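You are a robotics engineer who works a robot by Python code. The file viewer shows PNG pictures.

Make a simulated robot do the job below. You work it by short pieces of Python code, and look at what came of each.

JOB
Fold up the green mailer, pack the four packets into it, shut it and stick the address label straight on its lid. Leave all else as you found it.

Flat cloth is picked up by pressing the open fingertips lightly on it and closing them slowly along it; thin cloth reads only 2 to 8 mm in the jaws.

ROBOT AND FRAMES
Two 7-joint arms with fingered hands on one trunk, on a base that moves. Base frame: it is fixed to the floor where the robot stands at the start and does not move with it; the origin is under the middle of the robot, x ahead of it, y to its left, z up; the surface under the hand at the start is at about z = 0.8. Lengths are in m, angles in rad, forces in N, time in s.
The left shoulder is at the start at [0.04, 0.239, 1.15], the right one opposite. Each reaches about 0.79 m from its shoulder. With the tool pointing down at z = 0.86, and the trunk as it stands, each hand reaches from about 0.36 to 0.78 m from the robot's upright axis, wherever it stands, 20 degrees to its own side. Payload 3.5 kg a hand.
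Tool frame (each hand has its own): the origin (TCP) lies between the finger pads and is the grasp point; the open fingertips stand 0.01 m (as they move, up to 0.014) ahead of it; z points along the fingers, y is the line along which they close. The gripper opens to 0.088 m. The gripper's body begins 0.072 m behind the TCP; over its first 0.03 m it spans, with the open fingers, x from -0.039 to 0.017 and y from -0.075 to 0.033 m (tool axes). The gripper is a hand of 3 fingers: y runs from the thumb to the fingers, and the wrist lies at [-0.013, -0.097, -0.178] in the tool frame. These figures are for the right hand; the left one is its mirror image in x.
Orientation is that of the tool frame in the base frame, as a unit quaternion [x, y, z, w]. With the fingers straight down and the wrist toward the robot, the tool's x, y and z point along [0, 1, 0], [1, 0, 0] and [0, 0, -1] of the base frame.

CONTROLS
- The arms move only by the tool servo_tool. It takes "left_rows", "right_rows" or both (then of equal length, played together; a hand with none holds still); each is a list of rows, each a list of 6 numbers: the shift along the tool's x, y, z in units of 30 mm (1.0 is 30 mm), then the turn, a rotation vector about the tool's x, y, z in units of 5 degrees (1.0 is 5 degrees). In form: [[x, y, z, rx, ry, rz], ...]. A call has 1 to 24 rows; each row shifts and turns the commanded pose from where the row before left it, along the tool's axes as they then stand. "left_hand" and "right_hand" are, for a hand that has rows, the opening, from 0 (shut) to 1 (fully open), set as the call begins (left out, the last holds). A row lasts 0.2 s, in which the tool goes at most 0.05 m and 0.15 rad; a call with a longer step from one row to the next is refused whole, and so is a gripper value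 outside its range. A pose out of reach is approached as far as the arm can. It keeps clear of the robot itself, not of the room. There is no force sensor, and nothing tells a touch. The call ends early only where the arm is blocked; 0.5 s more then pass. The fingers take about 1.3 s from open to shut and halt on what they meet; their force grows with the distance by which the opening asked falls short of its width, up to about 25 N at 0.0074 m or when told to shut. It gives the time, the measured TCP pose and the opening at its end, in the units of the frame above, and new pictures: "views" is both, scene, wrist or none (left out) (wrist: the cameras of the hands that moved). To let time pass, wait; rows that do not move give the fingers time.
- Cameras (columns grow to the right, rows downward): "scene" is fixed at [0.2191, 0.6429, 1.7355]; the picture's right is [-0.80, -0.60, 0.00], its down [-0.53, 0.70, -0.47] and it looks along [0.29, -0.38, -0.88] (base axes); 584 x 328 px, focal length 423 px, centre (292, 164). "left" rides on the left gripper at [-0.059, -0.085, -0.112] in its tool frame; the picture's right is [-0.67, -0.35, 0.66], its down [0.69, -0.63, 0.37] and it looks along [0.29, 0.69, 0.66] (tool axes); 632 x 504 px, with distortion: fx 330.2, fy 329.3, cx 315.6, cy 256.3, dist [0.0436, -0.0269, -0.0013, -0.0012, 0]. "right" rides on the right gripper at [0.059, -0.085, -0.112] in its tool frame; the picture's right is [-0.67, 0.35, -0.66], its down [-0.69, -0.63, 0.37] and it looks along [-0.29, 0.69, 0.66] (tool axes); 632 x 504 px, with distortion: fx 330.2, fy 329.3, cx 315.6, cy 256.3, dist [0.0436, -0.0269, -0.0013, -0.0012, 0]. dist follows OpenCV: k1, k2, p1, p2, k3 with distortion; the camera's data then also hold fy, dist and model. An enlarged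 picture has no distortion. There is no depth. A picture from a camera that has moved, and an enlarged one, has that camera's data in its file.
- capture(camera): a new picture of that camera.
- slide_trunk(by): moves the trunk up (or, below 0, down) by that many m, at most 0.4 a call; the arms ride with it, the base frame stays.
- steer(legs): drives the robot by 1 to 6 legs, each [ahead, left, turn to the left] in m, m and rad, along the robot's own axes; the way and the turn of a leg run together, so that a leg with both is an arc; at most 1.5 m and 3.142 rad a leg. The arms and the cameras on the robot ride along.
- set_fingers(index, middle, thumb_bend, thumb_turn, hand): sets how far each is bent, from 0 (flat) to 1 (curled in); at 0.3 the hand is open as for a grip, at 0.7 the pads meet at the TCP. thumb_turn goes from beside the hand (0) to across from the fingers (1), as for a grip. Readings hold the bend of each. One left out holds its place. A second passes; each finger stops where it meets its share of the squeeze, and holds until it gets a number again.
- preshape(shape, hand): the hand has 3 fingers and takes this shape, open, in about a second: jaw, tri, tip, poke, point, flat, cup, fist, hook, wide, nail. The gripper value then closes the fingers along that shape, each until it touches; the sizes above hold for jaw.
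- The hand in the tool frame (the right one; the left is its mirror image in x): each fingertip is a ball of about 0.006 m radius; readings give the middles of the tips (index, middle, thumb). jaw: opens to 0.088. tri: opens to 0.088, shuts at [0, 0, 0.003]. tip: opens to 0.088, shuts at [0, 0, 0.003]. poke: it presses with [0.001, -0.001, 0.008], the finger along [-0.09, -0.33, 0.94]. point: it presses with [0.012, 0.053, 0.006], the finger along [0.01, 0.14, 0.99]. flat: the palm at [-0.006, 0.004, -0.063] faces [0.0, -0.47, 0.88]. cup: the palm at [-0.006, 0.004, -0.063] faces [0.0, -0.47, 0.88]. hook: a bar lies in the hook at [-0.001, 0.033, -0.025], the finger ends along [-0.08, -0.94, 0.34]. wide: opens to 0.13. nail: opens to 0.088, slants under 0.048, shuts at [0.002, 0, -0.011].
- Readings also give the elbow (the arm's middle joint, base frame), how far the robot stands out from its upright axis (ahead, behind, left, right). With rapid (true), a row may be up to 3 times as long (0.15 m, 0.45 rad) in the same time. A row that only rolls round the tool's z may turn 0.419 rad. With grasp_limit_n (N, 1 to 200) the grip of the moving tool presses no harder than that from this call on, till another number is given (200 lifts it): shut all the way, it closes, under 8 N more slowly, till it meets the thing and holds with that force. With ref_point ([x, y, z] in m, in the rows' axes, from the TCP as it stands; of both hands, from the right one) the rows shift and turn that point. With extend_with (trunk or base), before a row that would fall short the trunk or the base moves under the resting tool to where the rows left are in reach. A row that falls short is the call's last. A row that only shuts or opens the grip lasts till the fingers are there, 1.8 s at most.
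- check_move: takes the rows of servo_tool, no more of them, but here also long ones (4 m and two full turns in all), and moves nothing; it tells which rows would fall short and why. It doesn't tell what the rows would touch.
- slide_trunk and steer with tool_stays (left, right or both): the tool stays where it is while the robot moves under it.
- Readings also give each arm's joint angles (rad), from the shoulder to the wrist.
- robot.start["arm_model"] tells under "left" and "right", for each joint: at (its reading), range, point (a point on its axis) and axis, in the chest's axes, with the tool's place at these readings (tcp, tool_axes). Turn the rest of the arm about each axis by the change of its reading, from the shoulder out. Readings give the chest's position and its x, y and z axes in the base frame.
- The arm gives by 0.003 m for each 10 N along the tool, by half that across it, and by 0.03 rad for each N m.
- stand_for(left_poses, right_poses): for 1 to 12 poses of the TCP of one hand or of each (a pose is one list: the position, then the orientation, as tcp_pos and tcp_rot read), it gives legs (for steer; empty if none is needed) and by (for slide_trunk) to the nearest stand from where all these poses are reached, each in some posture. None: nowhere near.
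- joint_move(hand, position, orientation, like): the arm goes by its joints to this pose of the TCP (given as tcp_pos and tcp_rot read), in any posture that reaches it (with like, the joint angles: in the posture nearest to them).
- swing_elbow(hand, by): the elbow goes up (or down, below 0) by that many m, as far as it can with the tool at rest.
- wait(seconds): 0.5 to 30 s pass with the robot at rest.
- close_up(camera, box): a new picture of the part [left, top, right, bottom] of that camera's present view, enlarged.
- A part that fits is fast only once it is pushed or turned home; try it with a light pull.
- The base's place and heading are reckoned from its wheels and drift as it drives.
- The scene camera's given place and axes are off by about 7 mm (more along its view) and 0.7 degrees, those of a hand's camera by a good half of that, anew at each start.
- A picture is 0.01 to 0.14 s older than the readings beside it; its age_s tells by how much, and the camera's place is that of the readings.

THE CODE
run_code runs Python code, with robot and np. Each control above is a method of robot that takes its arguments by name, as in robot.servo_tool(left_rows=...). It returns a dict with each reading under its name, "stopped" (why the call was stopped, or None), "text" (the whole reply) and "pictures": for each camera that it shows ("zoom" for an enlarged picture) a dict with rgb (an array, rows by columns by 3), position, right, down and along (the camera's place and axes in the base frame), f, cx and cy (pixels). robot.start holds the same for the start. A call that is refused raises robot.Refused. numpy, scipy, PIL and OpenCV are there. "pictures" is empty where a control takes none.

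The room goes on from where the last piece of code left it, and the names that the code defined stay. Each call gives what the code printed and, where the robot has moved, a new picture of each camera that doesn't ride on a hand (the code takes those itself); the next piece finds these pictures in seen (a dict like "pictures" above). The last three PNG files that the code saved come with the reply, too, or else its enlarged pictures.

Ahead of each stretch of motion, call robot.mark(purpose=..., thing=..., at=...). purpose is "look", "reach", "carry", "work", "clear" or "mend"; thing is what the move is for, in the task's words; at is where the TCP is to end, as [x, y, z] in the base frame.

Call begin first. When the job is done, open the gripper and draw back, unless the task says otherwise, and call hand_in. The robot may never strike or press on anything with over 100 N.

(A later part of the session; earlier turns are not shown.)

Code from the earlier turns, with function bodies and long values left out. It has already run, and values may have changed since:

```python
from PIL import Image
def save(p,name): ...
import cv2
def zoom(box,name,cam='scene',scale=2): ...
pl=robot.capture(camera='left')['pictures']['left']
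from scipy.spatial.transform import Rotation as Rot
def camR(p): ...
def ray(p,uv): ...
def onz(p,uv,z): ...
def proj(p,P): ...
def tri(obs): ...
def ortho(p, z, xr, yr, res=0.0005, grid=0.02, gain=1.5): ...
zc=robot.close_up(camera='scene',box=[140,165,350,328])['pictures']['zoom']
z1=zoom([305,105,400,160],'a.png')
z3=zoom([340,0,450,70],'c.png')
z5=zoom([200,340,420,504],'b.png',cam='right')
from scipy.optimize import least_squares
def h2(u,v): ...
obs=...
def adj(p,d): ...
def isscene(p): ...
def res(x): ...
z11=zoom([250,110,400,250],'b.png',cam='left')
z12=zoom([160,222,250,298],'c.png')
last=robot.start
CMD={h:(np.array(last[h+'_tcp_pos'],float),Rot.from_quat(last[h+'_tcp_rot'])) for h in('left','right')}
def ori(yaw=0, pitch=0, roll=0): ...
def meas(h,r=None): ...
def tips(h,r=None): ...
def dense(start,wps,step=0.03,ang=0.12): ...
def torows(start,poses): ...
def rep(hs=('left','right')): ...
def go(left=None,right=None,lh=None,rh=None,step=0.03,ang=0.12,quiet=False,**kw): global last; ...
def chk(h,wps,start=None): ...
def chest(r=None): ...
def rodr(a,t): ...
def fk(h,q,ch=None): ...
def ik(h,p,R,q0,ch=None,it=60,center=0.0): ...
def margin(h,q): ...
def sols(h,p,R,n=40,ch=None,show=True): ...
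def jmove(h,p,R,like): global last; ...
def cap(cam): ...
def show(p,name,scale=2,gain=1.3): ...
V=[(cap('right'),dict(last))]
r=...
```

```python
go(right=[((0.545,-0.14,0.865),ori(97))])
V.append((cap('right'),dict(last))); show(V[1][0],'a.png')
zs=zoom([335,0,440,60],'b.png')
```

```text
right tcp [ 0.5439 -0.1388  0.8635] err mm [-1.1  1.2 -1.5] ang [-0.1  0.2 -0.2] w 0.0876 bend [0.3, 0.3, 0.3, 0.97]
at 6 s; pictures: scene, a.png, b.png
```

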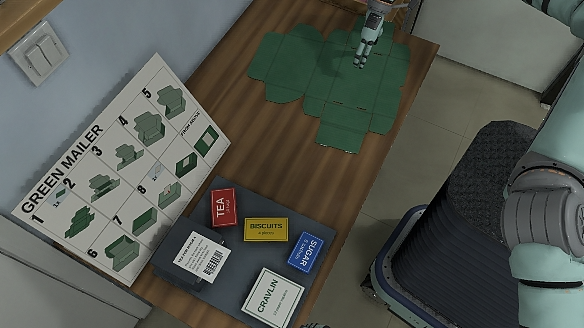

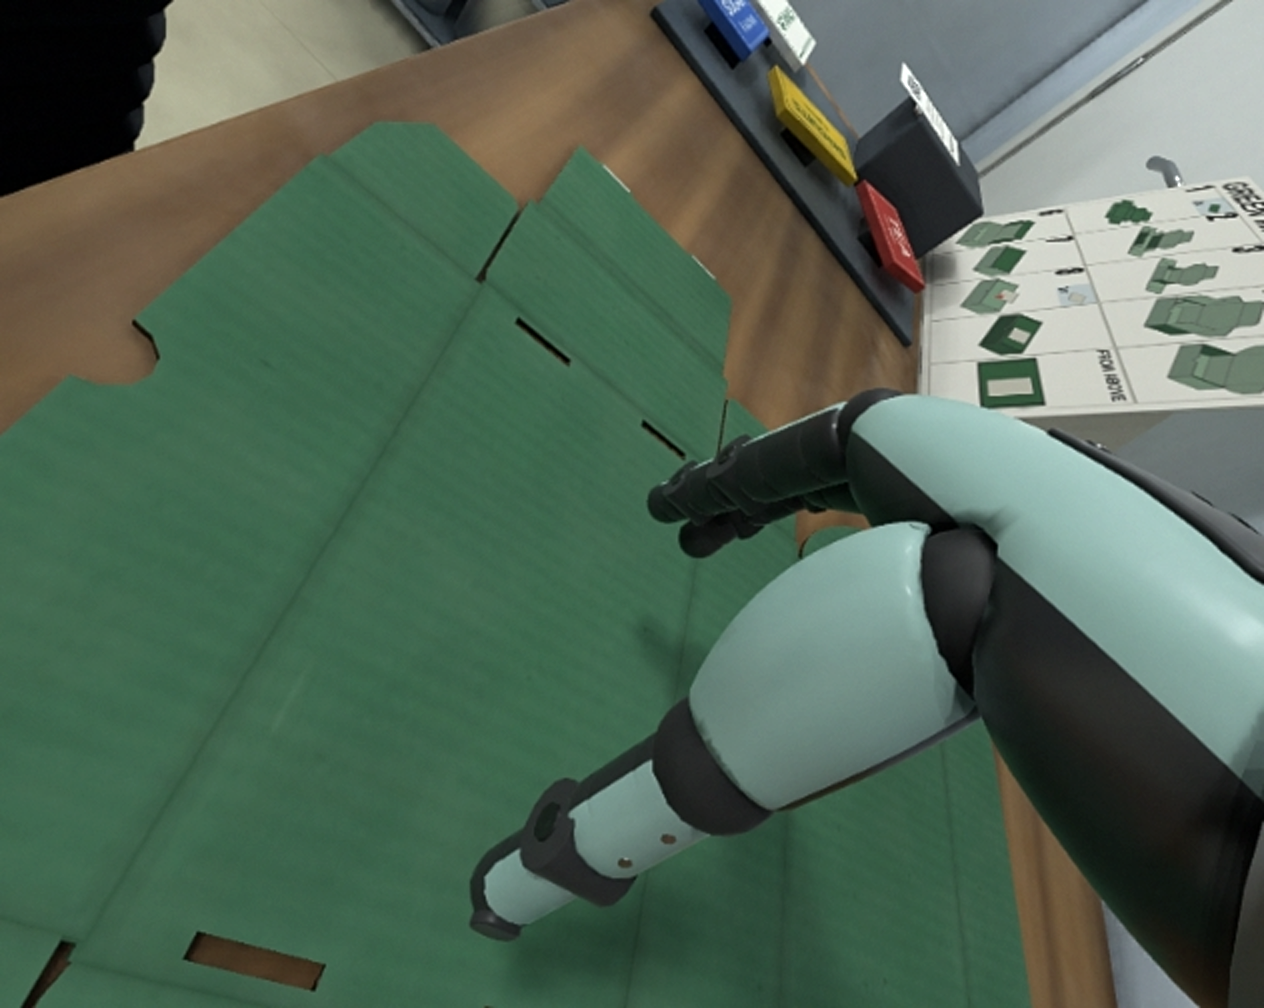

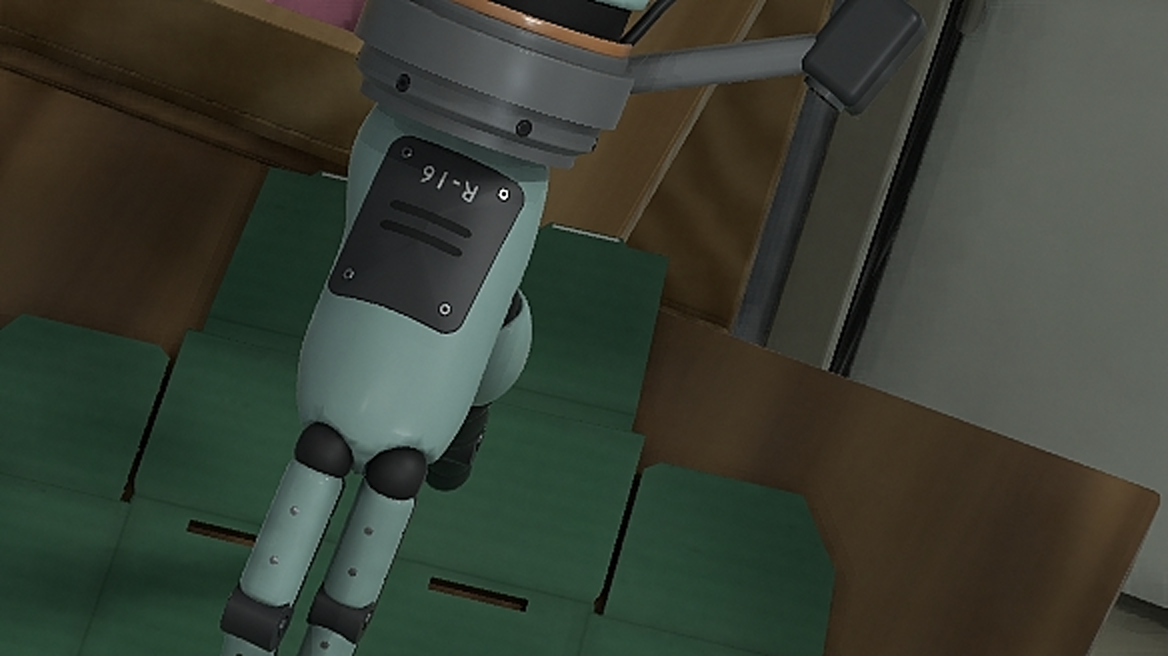

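```python
v0,v1=V[0][0],V[1][0]
add={'FL':[(v0,214,477),(v1,481,280)],'BL':[(v0,490,536)],'s1':[(v0,325,513),(v1,568,366)],'s2':[(v0,260,501),(v1,515,322)],'s3':[(v0,262,492),(v1,518,316)],'s4':[(v0,326,504),(v1,571,359)],
't1':[(v0,459,540)],'t2':[(v0,410,531)],'t3':[(v0,411,522)],'t4':[(v0,460,531)],'inLnear':[(v0,272,246),(v1,581,146)],'inLfar':[(v0,475,330),(v1,731,298)],'outLnear':[(v0,236,351)],'outLfar':[(v0,490,431)],
'lidBL':[(v0,584,569)],'notchL':[(v1,133,320)],'notchR':[(v1,69,376)],
'r1':[(v1,326,964),(z3,380,504),(zs,429,589)],'r2':[(v1,197,931),(z3,464,524),(zs,526,611)],'r3':[(v1,183,958),(z3,466,514),(zs,528,599)],'r4':[(v1,316,991),(z3,384,495),(zs,432,578)],
'earFL3':[(v0,107,324),(v1,434,124),(z1,963,357)],'earFL4':[(v0,50,363),(v1,376,122),(z1,1047,286)],'fwL':[(v0,9,437),(v1,318,156),(z1,1098,170)],
'inRnear':[(zs,668,257),(z5,1005,721)]}
O={k:list(v) for k,v in obs.items()}
for k,v in add.items(): O.setdefault(k,[]).extend(v)
del O['earFR1']
nonflat={'matFar':[(v0,677,266),(v1,908,342),(zc,468.5,42.5),(pl,770.5,158.5)],'matNear':[(v1,655,8),(zc,952.5,262.5),(pl,1184.5,220.5)],
'lab1':[(z11,509,234),(z12,479,78)],'lab2':[(z11,754,369),(z12,811,247)],'lab3':[(z11,501,713),(z12,646,530),(v1,905,63)],'lab4':[(z11,295,535),(z12,306,349)]}
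nonflat['lab3']=nonflat['lab3'][:2]
O.update(nonflat)
LEFTP=[id(pl),id(z11)]
def which(p): return 'scene' if isscene(p) else ('left' if id(p) in LEFTP else 'right')
def adjc(p,d):
    q=dict(p); C=camR(p); C=Rot.from_matrix(C).as_matrix()
    q['position']=np.array(p['position'])+d[:3]@C
    C2=Rot.from_rotvec(d[3:]).as_matrix()@C
    q['right'],q['down'],q['along']=C2; return q
names=list(O); X0=np.array([tri([(p,h2(u,v)) for p,u,v in O[n]])[0] for n in names])
flat=[i for i,n in enumerate(names) if n not in nonflat]
tp=tips('right',V[1][1])
def res(x):
    D={'scene':x[:6],'right':x[6:12],'left':x[12:18]}; zt=x[18]; X=x[19:].reshape(-1,3); r=[]; cache={}
    for n,Pn in zip(names,X):
        for p,u,v in O[n]:
            if id(p) not in cache: cache[id(p)]=adjc(p,D[which(p)])
            r+=list((proj(cache[id(p)],Pn)-h2(u,v))/max(0.5,p['f']*0.0005))
    r+=list((proj(cache[id(v1)],tp[0])-h2(668,501))/2)+list((proj(cache[id(v1)],tp[1])-h2(701,535))/2)
    r+=list(x[:3]/0.005)+list(x[3:6]/0.008)+list(x[6:9]/0.003)+list(x[9:12]/0.005)+list(x[12:15]/0.003)+list(x[15:18]/0.005)
    r+=list((X[flat,2]-zt)/0.0005)
    return np.array(r)
s=least_squares(res,np.r_[np.zeros(18),0.80,X0.ravel()],loss='soft_l1',x_scale=0.003)
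print(s.x[:19].round(4), np.abs(s.fun).max(),np.sqrt((s.fun**2).mean()))
print('sd',np.sqrt(np.diag(np.linalg.inv(s.jac.T@s.jac)))[:19].round(4))
X=s.x[19:].reshape(-1,3); P=dict(zip(names,X))
c=(P['FL']+P['FR']+P['BL']+P['BR'])/4; lft=(P['FL']+P['BL']-P['FR']-P['BR']); yaw=np.arctan2(-lft[0],lft[1]); print(c,np.degrees(yaw))
Rb=Rot.from_euler('z',yaw).as_matrix()
for n in names: print(n,((P[n]-c)@Rb*1000).round(1) if n not in nonflat else P[n])
CAL={'scene':s.x[:6].copy(),'right':s.x[6:12].copy(),'left':s.x[12:18].copy()}
```

```text
[-0.001   0.0024 -0.0176 -0.0035 -0.0033 -0.0025 -0.0042 -0.0022  0.0043 -0.0021 -0.0081 -0.0065  0.0005 -0.0025 -0.0022 -0.0023  0.0043  0.0001  0.8009] 3.5232512120735553 0.7633753179790375
sd [0.0028 0.0023 0.0025 0.002  0.0022 0.0029 0.0009 0.0009 0.0011 0.0024 0.002  0.0022 0.0023 0.0019 0.0025 0.0038 0.005  0.0039 0.0011]
[ 0.5388 -0.1009  0.8008] 19.095174776190692
FL [-65.2 109.7   0.2]
BL [ 65.2 109.5  -0.2]
FR [ -65.9 -109.7    0. ]
BR [  65.9 -109.4    0. ]
s1 [-20.4 102.4   0.3]
s2 [-47.  102.6   0.3]
s3 [-47.1 106.8   0.3]
s4 [-20.6 106.8   0.4]
t1 [ 47.2 102.1   0.1]
t2 [ 20.7 102.3  -0.1]
t3 [ 20.3 106.8   0.1]
t4 [ 47.  106.6   0.2]
inLfar [ 58.3 245.8   0.1]
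inLnear [-58.  246.1  -0.3]
outLfar [ 65.6 176.9  -0.1]
outLnear [-65.3 177.1  -0.7]
earFL1 [-67.6 164.    0. ]
earFL2 [-71.6 168.1  -0. ]
dustL1 [227.9 155.3  -0. ]
dustL2 [184.6 155.3  -0.1]
lidFL [254.1 100.2   0.1]
tuckL [255.1  94.8   0.1]
dustR1 [ 228.5 -156.3    0.2]
dustR2 [ 184.8 -156.5    0.2]
lidBR [ 130.7 -101.     0.1]
lidBL [131.5 100.   -0.4]
earBL1 [125.  142.3   0.1]
earBL2 [110.9 167.8   0. ]
earBL3 [ 71.4 167.5  -0. ]
notchR [-129.2  -10.8   -0.1]
notchL [-129.    11.     0.1]
outRnear [ -65.5 -177.     0. ]
r1 [ -20.5 -102.     0.3]
r2 [ -47.5 -102.     0.4]
r3 [ -47.5 -106.5    0.2]
r4 [ -20.4 -106.7    0.1]
earFL3 [-110.9  168.2    0.1]
earFL4 [-124.6  143.1   -0.3]
fwL [-129.4  108.3   -0.8]
inRnear [ -58.2 -246.8    0. ]
matFar [0.6517 0.38   0.8041]
matNear [0.3318 0.3193 0.8052]
lab1 [0.5659 0.5342 0.8858]
lab2 [0.4726 0.517  0.8838]
lab3 [0.4589 0.5915 0.8843]
lab4 [0.5517 0.6088 0.8867]
at 6 s; pictures: none, as the robot has not moved
```

```python
def cal(p,cam): return adjc(p,CAL[cam])
def cap(cam): return cal(robot.capture(camera=cam)['pictures'][cam],cam)
def zoom(box,name=None,cam='scene',scale=2,gain=1.4):
    p=cal(robot.close_up(camera=cam,box=[int(v) for v in box])['pictures']['zoom'],cam)
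    if name: show(p,name,scale,gain)
    return p
BOX=dict(c=np.array([0.5388,-0.1009,0.8008]),yaw=19.1)
def B(a,b,z=0): return BOX['c']+Rot.from_euler('z',BOX['yaw'],degrees=True).apply(np.array([a,b,z],float)/1000)
def toB(Pw): return Rot.from_euler('z',-BOX['yaw'],degrees=True).apply(np.array(Pw)-BOX['c'])*1000
print(toB(CMD['right'][0]))
Rh=ori(97,0.8)
pB=B(0,-40,0)
go(right=[((pB[0],pB[1],0.8135),Rh,0.02)]); print(tips('right')[:,2],last['right_fingertips'])
for z in (0.8105,0.8085):
    go(right=[((pB[0],pB[1],z),Rh)]); print(tips('right')[:,2],last['right_fingertips'])
```

```text
[ -6.9355 -38.9763  64.2   ]
right tcp [ 0.5525 -0.1394  0.8141] err mm [ 0.6 -0.7  0.6] ang [-0.5  0.   0.3] w 0.0876 bend [0.3, 0.3, 0.3, 0.97]
[0.8128 0.8111 0.8125] [[0.0056, 0.0499, 0.0016], [-0.0094, 0.0503, 0.0033], [-0.0006, -0.0499, 0.0013]]
right tcp [ 0.5518 -0.1393  0.8118] err mm [-0.1 -0.6  1.3] ang [-0.5 -0.1  0.2] w 0.0876 bend [0.3, 0.3, 0.3, 0.97]
[0.8105 0.8088 0.8102] [[0.0056, 0.0499, 0.0016], [-0.0094, 0.0503, 0.0033], [-0.0006, -0.0499, 0.0013]]
right tcp [ 0.5515 -0.1395  0.8113] err mm [-0.4 -0.8  2.8] ang [ 0.  -0.1  0.2] w 0.0875 bend [0.3, 0.3, 0.3, 0.97]
[0.8104 0.8087 0.8093] [[0.0056, 0.0499, 0.0016], [-0.0094, 0.0503, 0.0033], [-0.0006, -0.0499, 0.0013]]
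at 8 s; pictures: scene
```

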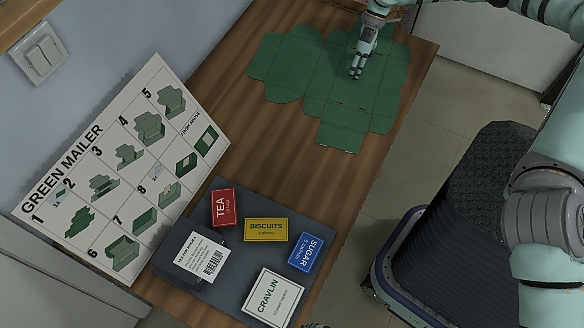

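```python
BOX=dict(c=np.array([0.52,-0.02,0.8025]),yaw=1.0)
pB=B(0,-40,0)
robot.mark(purpose='carry',thing='green mailer',at=[float(pB[0]),float(pB[1]),0.81])
go(right=[((pB[0],pB[1],0.8085),ori(79,0.8),0.012)])
print(tips('right'))
v=cap('right'); show(v,'a.png')
zs=zoom([230,20,440,200])
Image.fromarray(ortho(zs,0.8025,(0.33,0.88),(-0.33,0.3),res=0.0006)).save('b.png')
```

```text
right tcp [ 0.5217 -0.0594  0.8117] err mm [1.  0.6 3.2] ang [ 0.8 -0.1 -0. ] w 0.088 bend [0.3, 0.29, 0.29, 0.97]
[[ 0.5257 -0.0093  0.8115]
 [ 0.5405 -0.0112  0.8102]
 [ 0.5121 -0.1086  0.8093]]
at 10 s; pictures: scene, a.png, b.png
```

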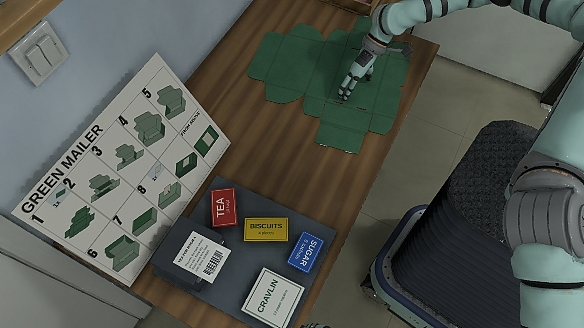

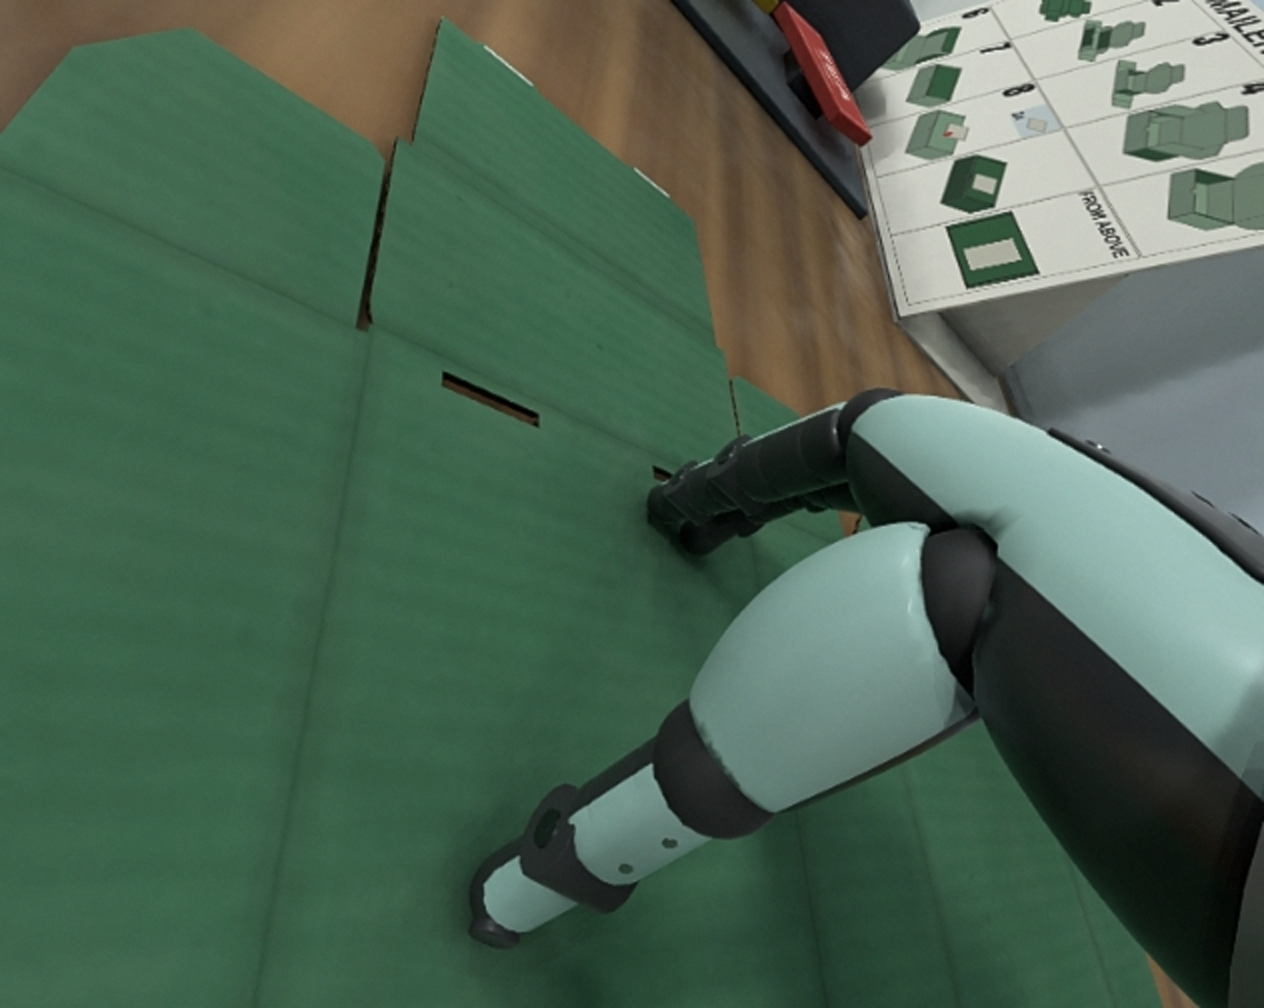

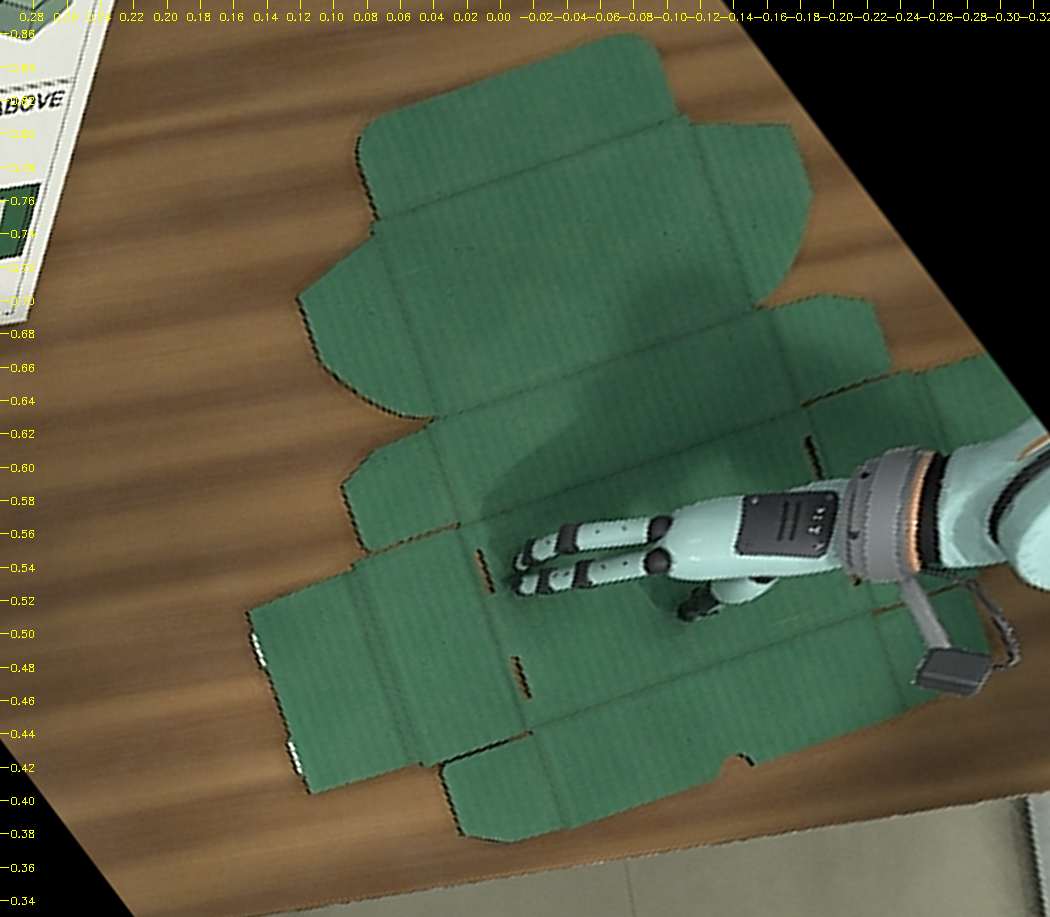

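```python
BOX=dict(c=np.array([0.5388,-0.1009,0.8025]),yaw=19.1)
def shape(s,h):
    global last
    last=robot.preshape(shape=s,hand=h); print(last['stopped'],last[h+'_fingertips'],last[h+'_bend'],last[h+'_gripper_width'])
pB=B(0,-18,0)
robot.mark(purpose='mend',thing='green mailer',at=[float(pB[0]),float(pB[1]),0.80])
go(right=[((0.525,-0.07,0.822),ori(83)),((pB[0],pB[1],0.822),ori(99))])
shape('wide','right')
v=cap('right'); show(v,'a.png')
print(toB(tips('right')))
```

```text
right tcp [ 0.5444 -0.1174  0.8215] err mm [-0.3  0.5 -0.5] ang [ 0.2 -0.1  0.3] w 0.086 bend [0.3, 0.3, 0.09, 0.97]
None [[0.005, 0.0696, -0.0113], [-0.0087, 0.0699, -0.01], [-0.0025, -0.07, -0.0122]] [0.13, 0.16, 0.0, 1.0] 0.1276
[[  6.9293  52.1692  30.241 ]
 [ 20.4737  50.0733  28.9655]
 [-10.0218 -86.5983  31.4551]]
at 13 s; pictures: scene, a.png
```

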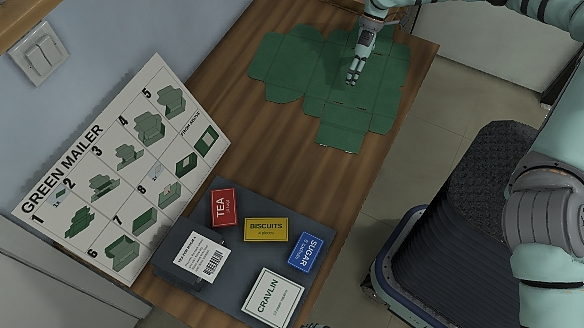

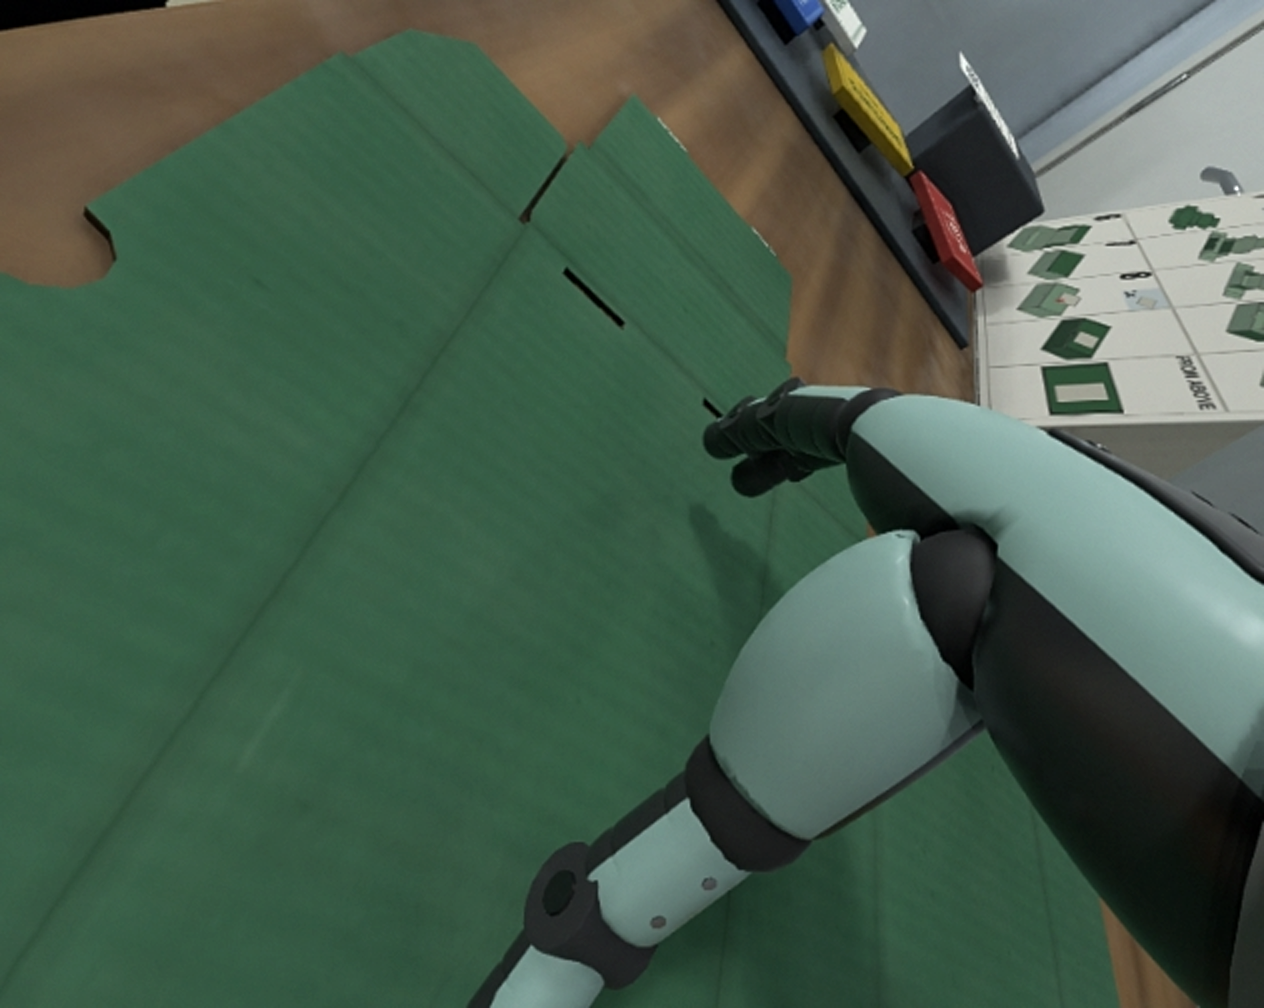

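```python
Rh=ori(99,0.8)
for z in (0.7995,0.7970,0.7950):
    go(right=[((pB[0],pB[1],z),Rh,0.012)]); print(tips('right')[:,2],last['right_fingertips'])
    if (meas('right')[0][2]-z)>0.0028: break
```

```text
right tcp [ 0.546  -0.1174  0.7993] err mm [ 1.3  0.5 -0.2] ang [-0.4  0.1  0.1] w 0.1292 bend [0.13, 0.15, 0.0, 1.0]
[0.8124 0.81   0.8114] [[0.0053, 0.0696, -0.0125], [-0.009, 0.0705, -0.0101], [0.0016, -0.0695, -0.0127]]
right tcp [ 0.5459 -0.1177  0.7972] err mm [1.2 0.2 0.2] ang [-0.4  0.1  0.1] w 0.1292 bend [0.13, 0.15, 0.0, 1.0]
[0.8103 0.8079 0.8093] [[0.0053, 0.0696, -0.0125], [-0.009, 0.0705, -0.0101], [0.0016, -0.0695, -0.0127]]
right tcp [ 0.5463 -0.1191  0.7971] err mm [ 1.6 -1.2  2.1] ang [-0.3  0.   0.1] w 0.1294 bend [0.13, 0.15, 0.0, 1.0]
[0.8102 0.8078 0.8096] [[0.0053, 0.0696, -0.0125], [-0.009, 0.0705, -0.0101], [-0.0001, -0.0713, -0.0131]]
at 14 s; pictures: scene
```

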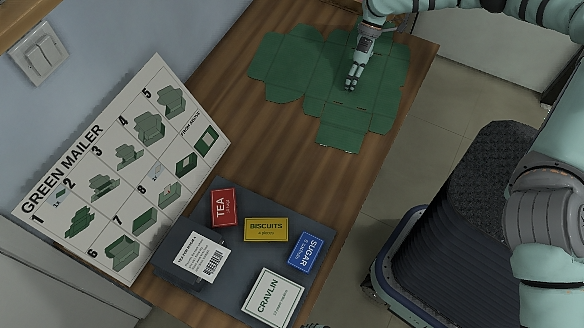

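```python
BOX=dict(c=np.array([0.52,-0.02,0.802]),yaw=1.0); pE=B(0,-18,0)
robot.mark(purpose='carry',thing='green mailer',at=[float(pE[0]),float(pE[1]),0.795])
pm=pB+(pE-pB)*0.3
go(right=[((pB[0],pB[1],0.7948),ori(99,-0.3)),((pm[0],pm[1],0.7948),ori(99-18*0.3,-0.3),0.009)])
print(tips('right'))
zs=zoom([230,20,440,200])
Image.fromarray(ortho(zs,0.802,(0.33,0.88),(-0.33,0.3),res=0.0006)).save('b.png')
```

```text
right tcp [ 0.5373 -0.0928  0.7971] err mm [-0.1  1.1  2.3] ang [ 0.8 -0.1 -0. ] w 0.1296 bend [0.13, 0.15, 0.0, 1.0]
[[ 0.5277 -0.0238  0.8101]
 [ 0.5419 -0.022   0.8078]
 [ 0.5418 -0.1641  0.8096]]
at 16 s; pictures: scene, b.png
```

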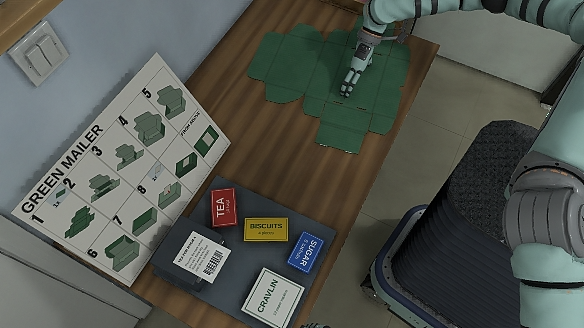

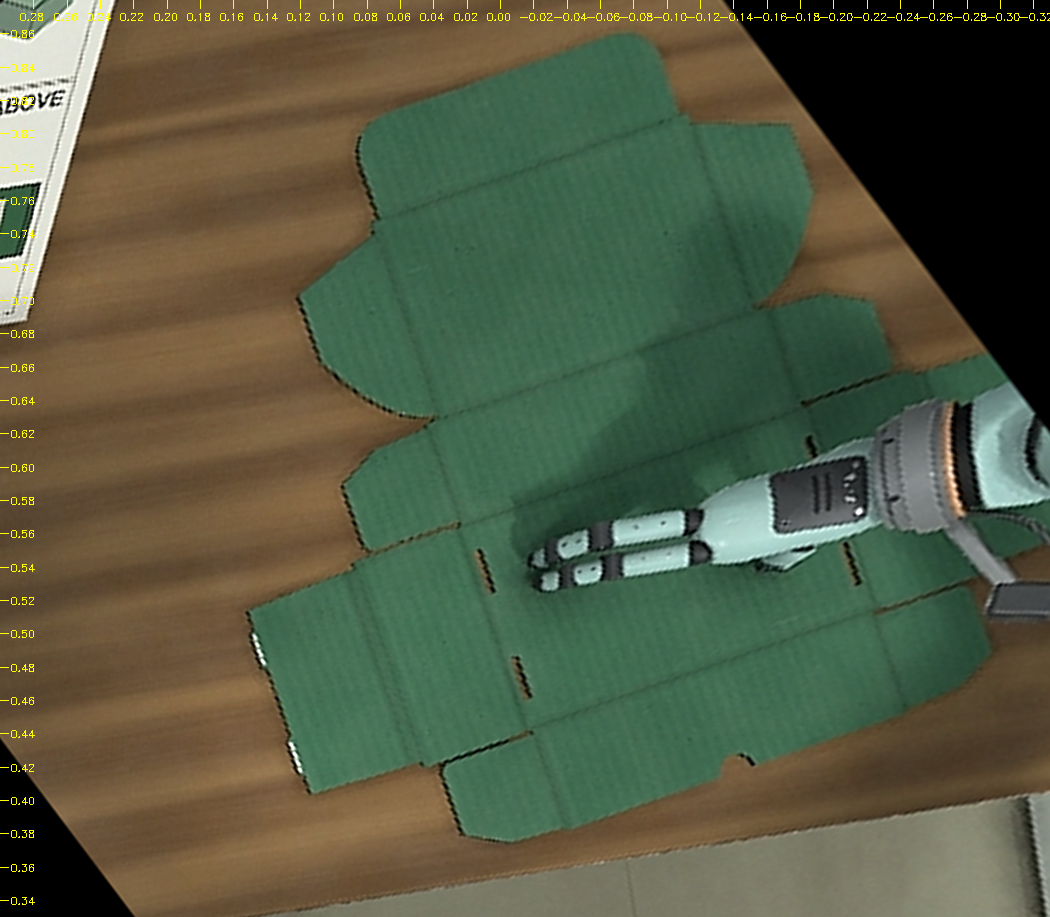

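```python
BOX=dict(c=np.array([0.5388,-0.1009,0.8018]),yaw=19.1)
def bori(y=0,p=0,r=0): return ori(BOX['yaw']+y,p,r)
w=[(CMD['right'][0]+[0,0,0.025],CMD['right'][1]),(B(-105,-65,50),bori(0,0))]
r=chk('right',w+[(B(-112,-65,8),bori(0,20)),(B(-20,-65,50),bori(0,0))])
for p,R in [(B(0,50,160),bori(-90)),(B(0,50,8),bori(-90))]:
    print(p); sols('left',p,R,n=40)
```

```text
every row is in reach
right fingertips at the last pose, as now bent (base frame): [[0.605, -0.141, 0.864], [0.611, -0.154, 0.863], [0.474, -0.192, 0.865]]
[ 0.5224 -0.0537  0.9618]
   [ 1.29  0.45 -0.82  1.49  1.67 -1.48  0.31] elbow [0.36 0.28 1.06] margin 0.85
   [ 1.79  0.65 -1.59  1.5   2.02 -0.78  0.11] elbow [0.37 0.29 1.21] margin 0.84
   [ 1.09  0.13 -0.38  1.48  1.49 -1.94  0.31] elbow [0.33 0.21 0.99] margin 0.53
   [ 2.16  0.53 -2.15  1.49 -0.48  0.39  2.37] elbow [0.35 0.23 1.3 ] margin 0.41
   [ 2.36  0.34 -2.5   1.48 -2.32 -0.45 -1.39] elbow [0.32 0.17 1.33] margin 0.06
   [ 1.05 -0.36  0.2   1.47  2.47  2.37  1.48] elbow [0.27 0.09 0.98] margin 0.04
[ 0.5224 -0.0537  0.8098]
   [ 1.53  0.49 -1.68  1.32  1.82 -0.55 -0.03] elbow [0.37 0.27 1.11] margin 0.88
   [ 1.01  0.29 -0.81  1.3   1.38 -1.27  0.  ] elbow [0.31 0.26 0.97] margin 0.70
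   [ 1.83  0.37 -2.17  1.31 -0.48  0.21  2.28] elbow [0.38 0.21 1.18] margin 0.40
   [ 0.83 -0.01 -0.34  1.29  1.13 -1.62 -0.13] elbow [0.27 0.19 0.93] margin 0.39
   [ 1.95  0.26 -2.41  1.3   0.69  0.24  1.31] elbow [0.37 0.17 1.21] margin 0.16
   [ 1.97  0.24 -2.44  1.3  -2.22 -0.27 -1.78] elbow [0.37 0.17 1.21] margin 0.13
at 16 s; pictures: scene
```

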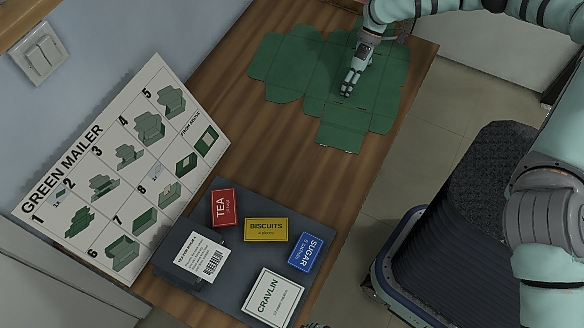

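```python
robot.mark(purpose='reach',thing='front wall of the green mailer',at=B(-112,-65,8).tolist())
go(right=[(CMD['right'][0]+[0,0,0.022],CMD['right'][1]),(B(-50,-55,45),bori(45,0))],ang=0.14)
shape('nail','right')
go(right=[(B(-112,-65,40),bori(0,0))],rh=0.35,ang=0.14)
print(last['right_fingertips'])
robot.mark(purpose='reach',thing='base of the green mailer',at=B(0,50,8).tolist())
jmove('left',B(0,70,150),bori(-90),[1.5,0.55,-1.15,1.5,1.8,-1.15,0.25])
vl=cap('left'); show(vl,'a.png'); vr=cap('right'); show(vr,'b.png')
```

```text
right tcp [ 0.5082 -0.1673  0.8461] err mm [-1.3  1.9 -0.7] ang [-0.  0.  0.] w 0.1297 bend [0.13, 0.15, 0.0, 1.0]
None [[0.0013, 0.0499, 0.0], [-0.0079, -0.0024, -0.0384], [0.002, -0.0523, 0.0015]] [0.31, 0.92, 0.33, 1.0] 0.0798
right tcp [ 0.4544 -0.1988  0.8431] err mm [0.2 0.2 1.3] ang [-0.   0.2  0.1] w 0.0293 bend [0.67, 0.93, 0.47, 1.0]
[[0.0009, 0.0199, -0.0099], [-0.0071, -0.0019, -0.0384], [0.001, -0.021, -0.0117]]
like [ 1.44  0.64 -1.13  1.56  1.78 -1.16  0.25] 1.4089637576241425e-06 elbow [0.3615 0.3144 1.1152]
None [1.429, 0.642, -1.105, 1.585, 1.763, -1.187, 0.278] [0.3593, 0.3174, 1.11]
left tcp [ 0.5158 -0.0356  0.9514] err mm [-0.1 -0.8 -0.4] ang [ 0.1 -0.1  0.1] w 0.0876 bend [0.3, 0.3, 0.3, 0.97]
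at 24 s; pictures: scene, a.png, b.png
```

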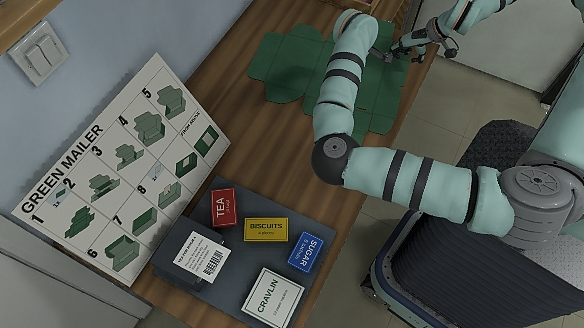

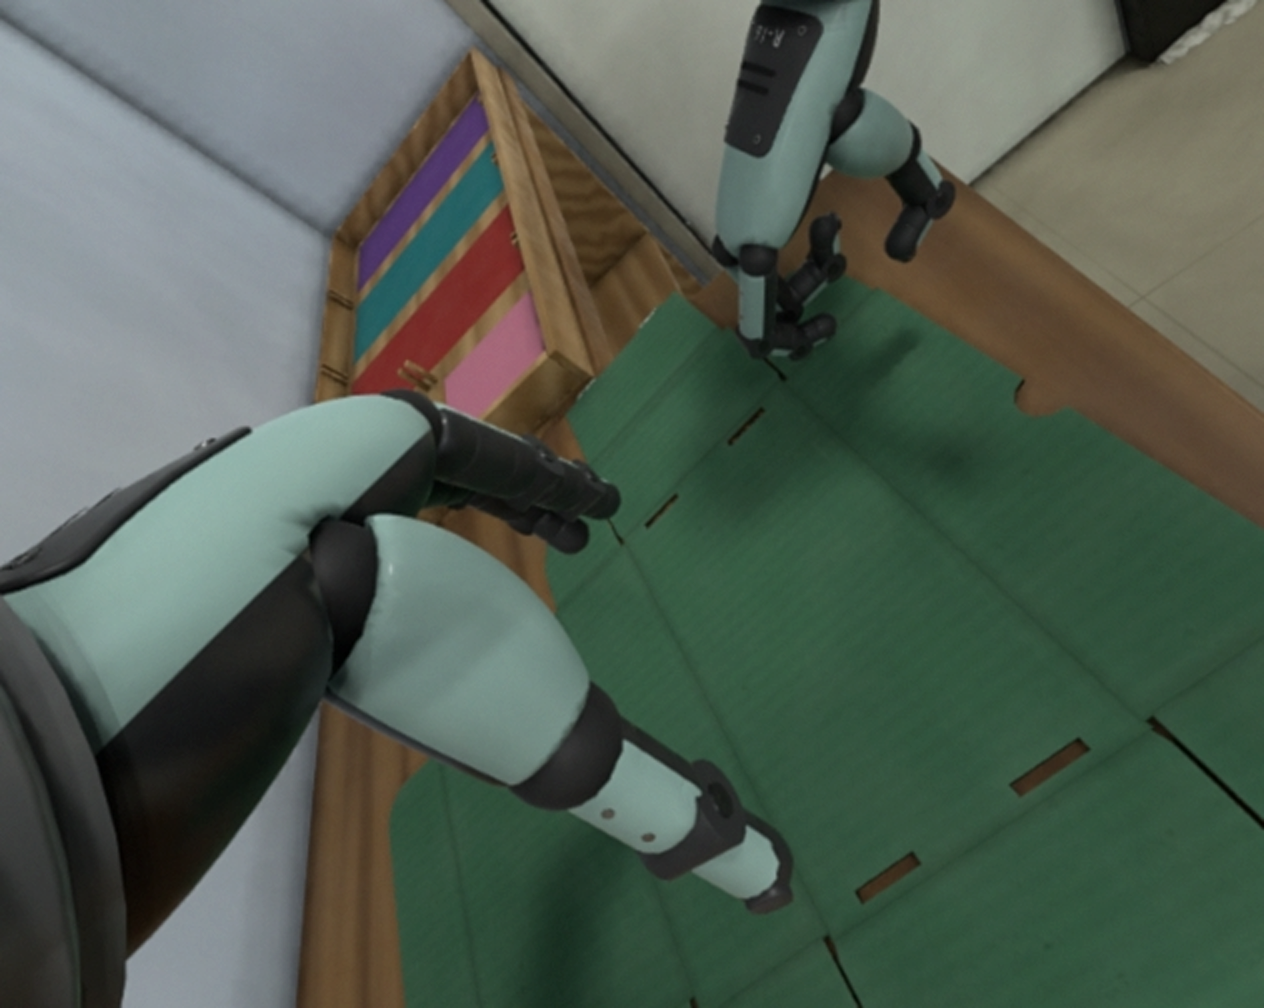

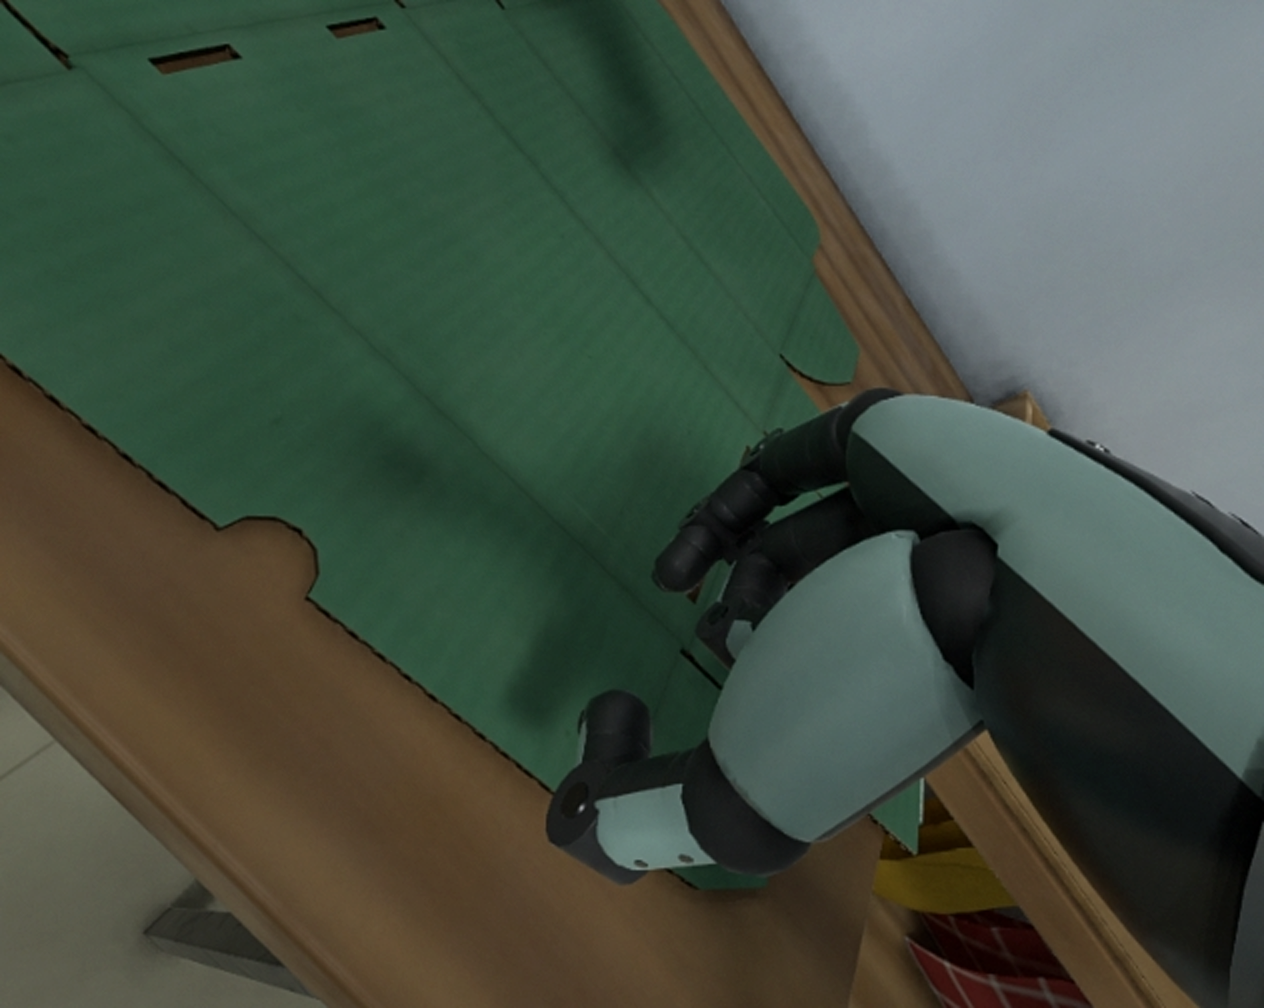

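```python
def T(R=None,t=(0,0,0)):
    M=np.eye(4); M[:3,3]=t
    if R is not None: M[:3,:3]=R
    return M
def hinge(x,y,dirdeg,ang):
    # child frame: x out from the hinge, y along it, z = inner face normal; ang folds toward +z
    return T(t=(x,y,0))@T(Rot.from_euler('z',dirdeg,degrees=True).as_matrix())@T(Rot.from_euler('y',-ang,degrees=True).as_matrix())
def rect(l,w): return [(0,-w),(l,-w),(l,w),(0,w)]
def ear(s): return [(0,s*2),(55.7,s*2.1),(59.7,s*6.1),(59.7,s*45.4),(34.6,s*59.3),(0,s*61.5)]
def dust(s): return [(0,s*2),(10,s*3),(25,s*13),(40,s*30),(55,s*53.6),(55,s*97),(0,s*120)]
ANG=dict(F=0,Bk=0,FL=0,FR=0,BL=0,BR=0,L1=0,L2=0,L3=0,R1=0,R2=0,R3=0,Lid=0,DL=0,DR=0,Tk=0)
def panels(A=None):
    A=dict(ANG,**(A or {})); Pn={}
    Pn['base']=(np.eye(4),[(-65.5,-109.6),(65.5,-109.6),(65.5,109.6),(-65.5,109.6)])
    F=hinge(-65.5,0,180,A['F']); Pn['F']=(F,[(0,-108.3),(63.7,-108.3),(63.7,-11),(53,-5),(53,5),(63.7,11),(63.7,108.3),(0,108.3)])
    Pn['FL']=(F@hinge(0,-108.3,-90,A['FL']),ear(1)); Pn['FR']=(F@hinge(0,108.3,90,A['FR']),ear(-1))
    K=hinge(65.5,0,0,A['Bk']); Pn['Bk']=(K,rect(65.5,108.3))
    Pn['BL']=(K@hinge(0,108.3,90,A['BL']),ear(-1)); Pn['BR']=(K@hinge(0,-108.3,-90,A['BR']),ear(1))
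    L=K@hinge(65.5,0,0,A['Lid']); Pn['Lid']=(L,rect(123.5,100.5))
    Pn['DL']=(L@hinge(0,100.5,90,A['DL']),dust(-1)); Pn['DR']=(L@hinge(0,-100.5,-90,A['DR']),dust(1))
    Pn['Tk']=(L@hinge(123.5,0,0,A['Tk']),[(0,-95),(42,-95),(53,-90),(58,-79),(58,79),(53,90),(42,95),(0,95)])
    for k,s in(('L',1),('R',-1)):
        a=hinge(0,s*109.6,s*90,A[k+'1']); Pn[k+'1']=(a,rect(67.4,65.5))
        b=a@hinge(67.4,0,0,A[k+'2']); Pn[k+'2']=(b,rect(8.3,58.2))
        Pn[k+'3']=(b@hinge(8.3,0,0,A[k+'3']),[(0,-58.2),(60.8,-58.2),(60.8,-46),(64,-44),(64,-23),(60.8,-21),(60.8,21),(64,23),(64,44),(60.8,46),(60.8,58.2),(0,58.2)])
    return Pn
def PB(name,x,y,z=0,A=None): return (panels(A)[name][0]@np.array([x,y,z,1.]))[:3]
def PW(name,x,y,z=0,A=None): return B(*PB(name,x,y,z,A))
def overlay(p,name,A=None,scale=2,gain=1.4,only=None,pts=None):
    im=np.clip(cv2.resize(p['rgb'],None,fx=scale,fy=scale,interpolation=cv2.INTER_CUBIC)*gain,0,255).astype(np.uint8)
    for k,(M,poly) in panels(A).items():
        if only and k not in only: continue
        Q=np.array([B(*(M@np.array([x,y,0,1.]))[:3]) for x,y in poly])
        for i in range(len(Q)):
            seg=np.linspace(Q[i],Q[(i+1)%len(Q)],14); uv=proj(p,seg)*scale+(scale-1)/2
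            for u in uv:
                if np.abs(u).max()<5000: cv2.circle(im,(int(round(u[0])),int(round(u[1]))),1,(255,60,60),-1)
    if pts is not None:
        for u in proj(p,pts).reshape(-1,2)*scale+(scale-1)/2: cv2.circle(im,(int(u[0]),int(u[1])),3,(255,255,0),-1)
    Image.fromarray(im).save(name)
# refine the left camera on known blank corners
vl_raw=robot.capture(camera='left')['pictures']['left']
cor=[((-65.5,109.6),(1150,720)),((65.5,109.6),(828,938)),((-47.1,102.3),(1081,739)),((-47.1,106.7),(1089,749)),((-20.5,106.7),(1019,796)),((-20.5,102.3),(1010,785)),((20.5,102.3),(915,853)),((20.5,106.7),(920,863)),((47.1,106.7),(862,902)),((47.1,102.3),(856,891)),((-65.5,-109.6),(784,379)),((65.5,-109.6),(621,543)),((-129.2,11),(1066,407)),((-129.2,-11),(1022,378))]
tl=tips('left')
def res(d):
    q=adjc(vl_raw,d); r=[proj(q,B(*a))-h2(*u) for a,u in cor]
    r+=[(proj(q,tl[0])-h2(599,499))/2,(proj(q,tl[1])-h2(567,533))/2]
    return np.r_[np.ravel(r)/0.7,(d[:3]-CAL['left'][:3])/0.0025,(d[3:]-CAL['left'][3:])/0.005]
s=least_squares(res,CAL['left'],x_scale=0.003); print(s.x,s.fun.round(1)); CAL['left']=s.x
overlay(cap('left'),'a.png'); overlay(cap('right'),'b.png')
zl=zoom([345,30,495,195],'c.png',cam='left')
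```

```text
[ 0.0007 -0.0011 -0.0016 -0.0037 -0.0027 -0.0036] [-0.4  1.7  0.6  0.3 -1.9 -1.2  0.5  0.2  0.6  0.4 -0.2 -0.5 -1.3 -1.5  1.   0.3  0.6  1.1 -0.3 -0.1 -0.5  0.2  1.2 -0.2  0.6 -0.7  0.6  0.3 -0.4 -0.3 -0.2
 -0.1  0.1  0.6  0.2 -0.3 -1.4 -0.7]
at 24 s; pictures: a.png, b.png, c.png
```

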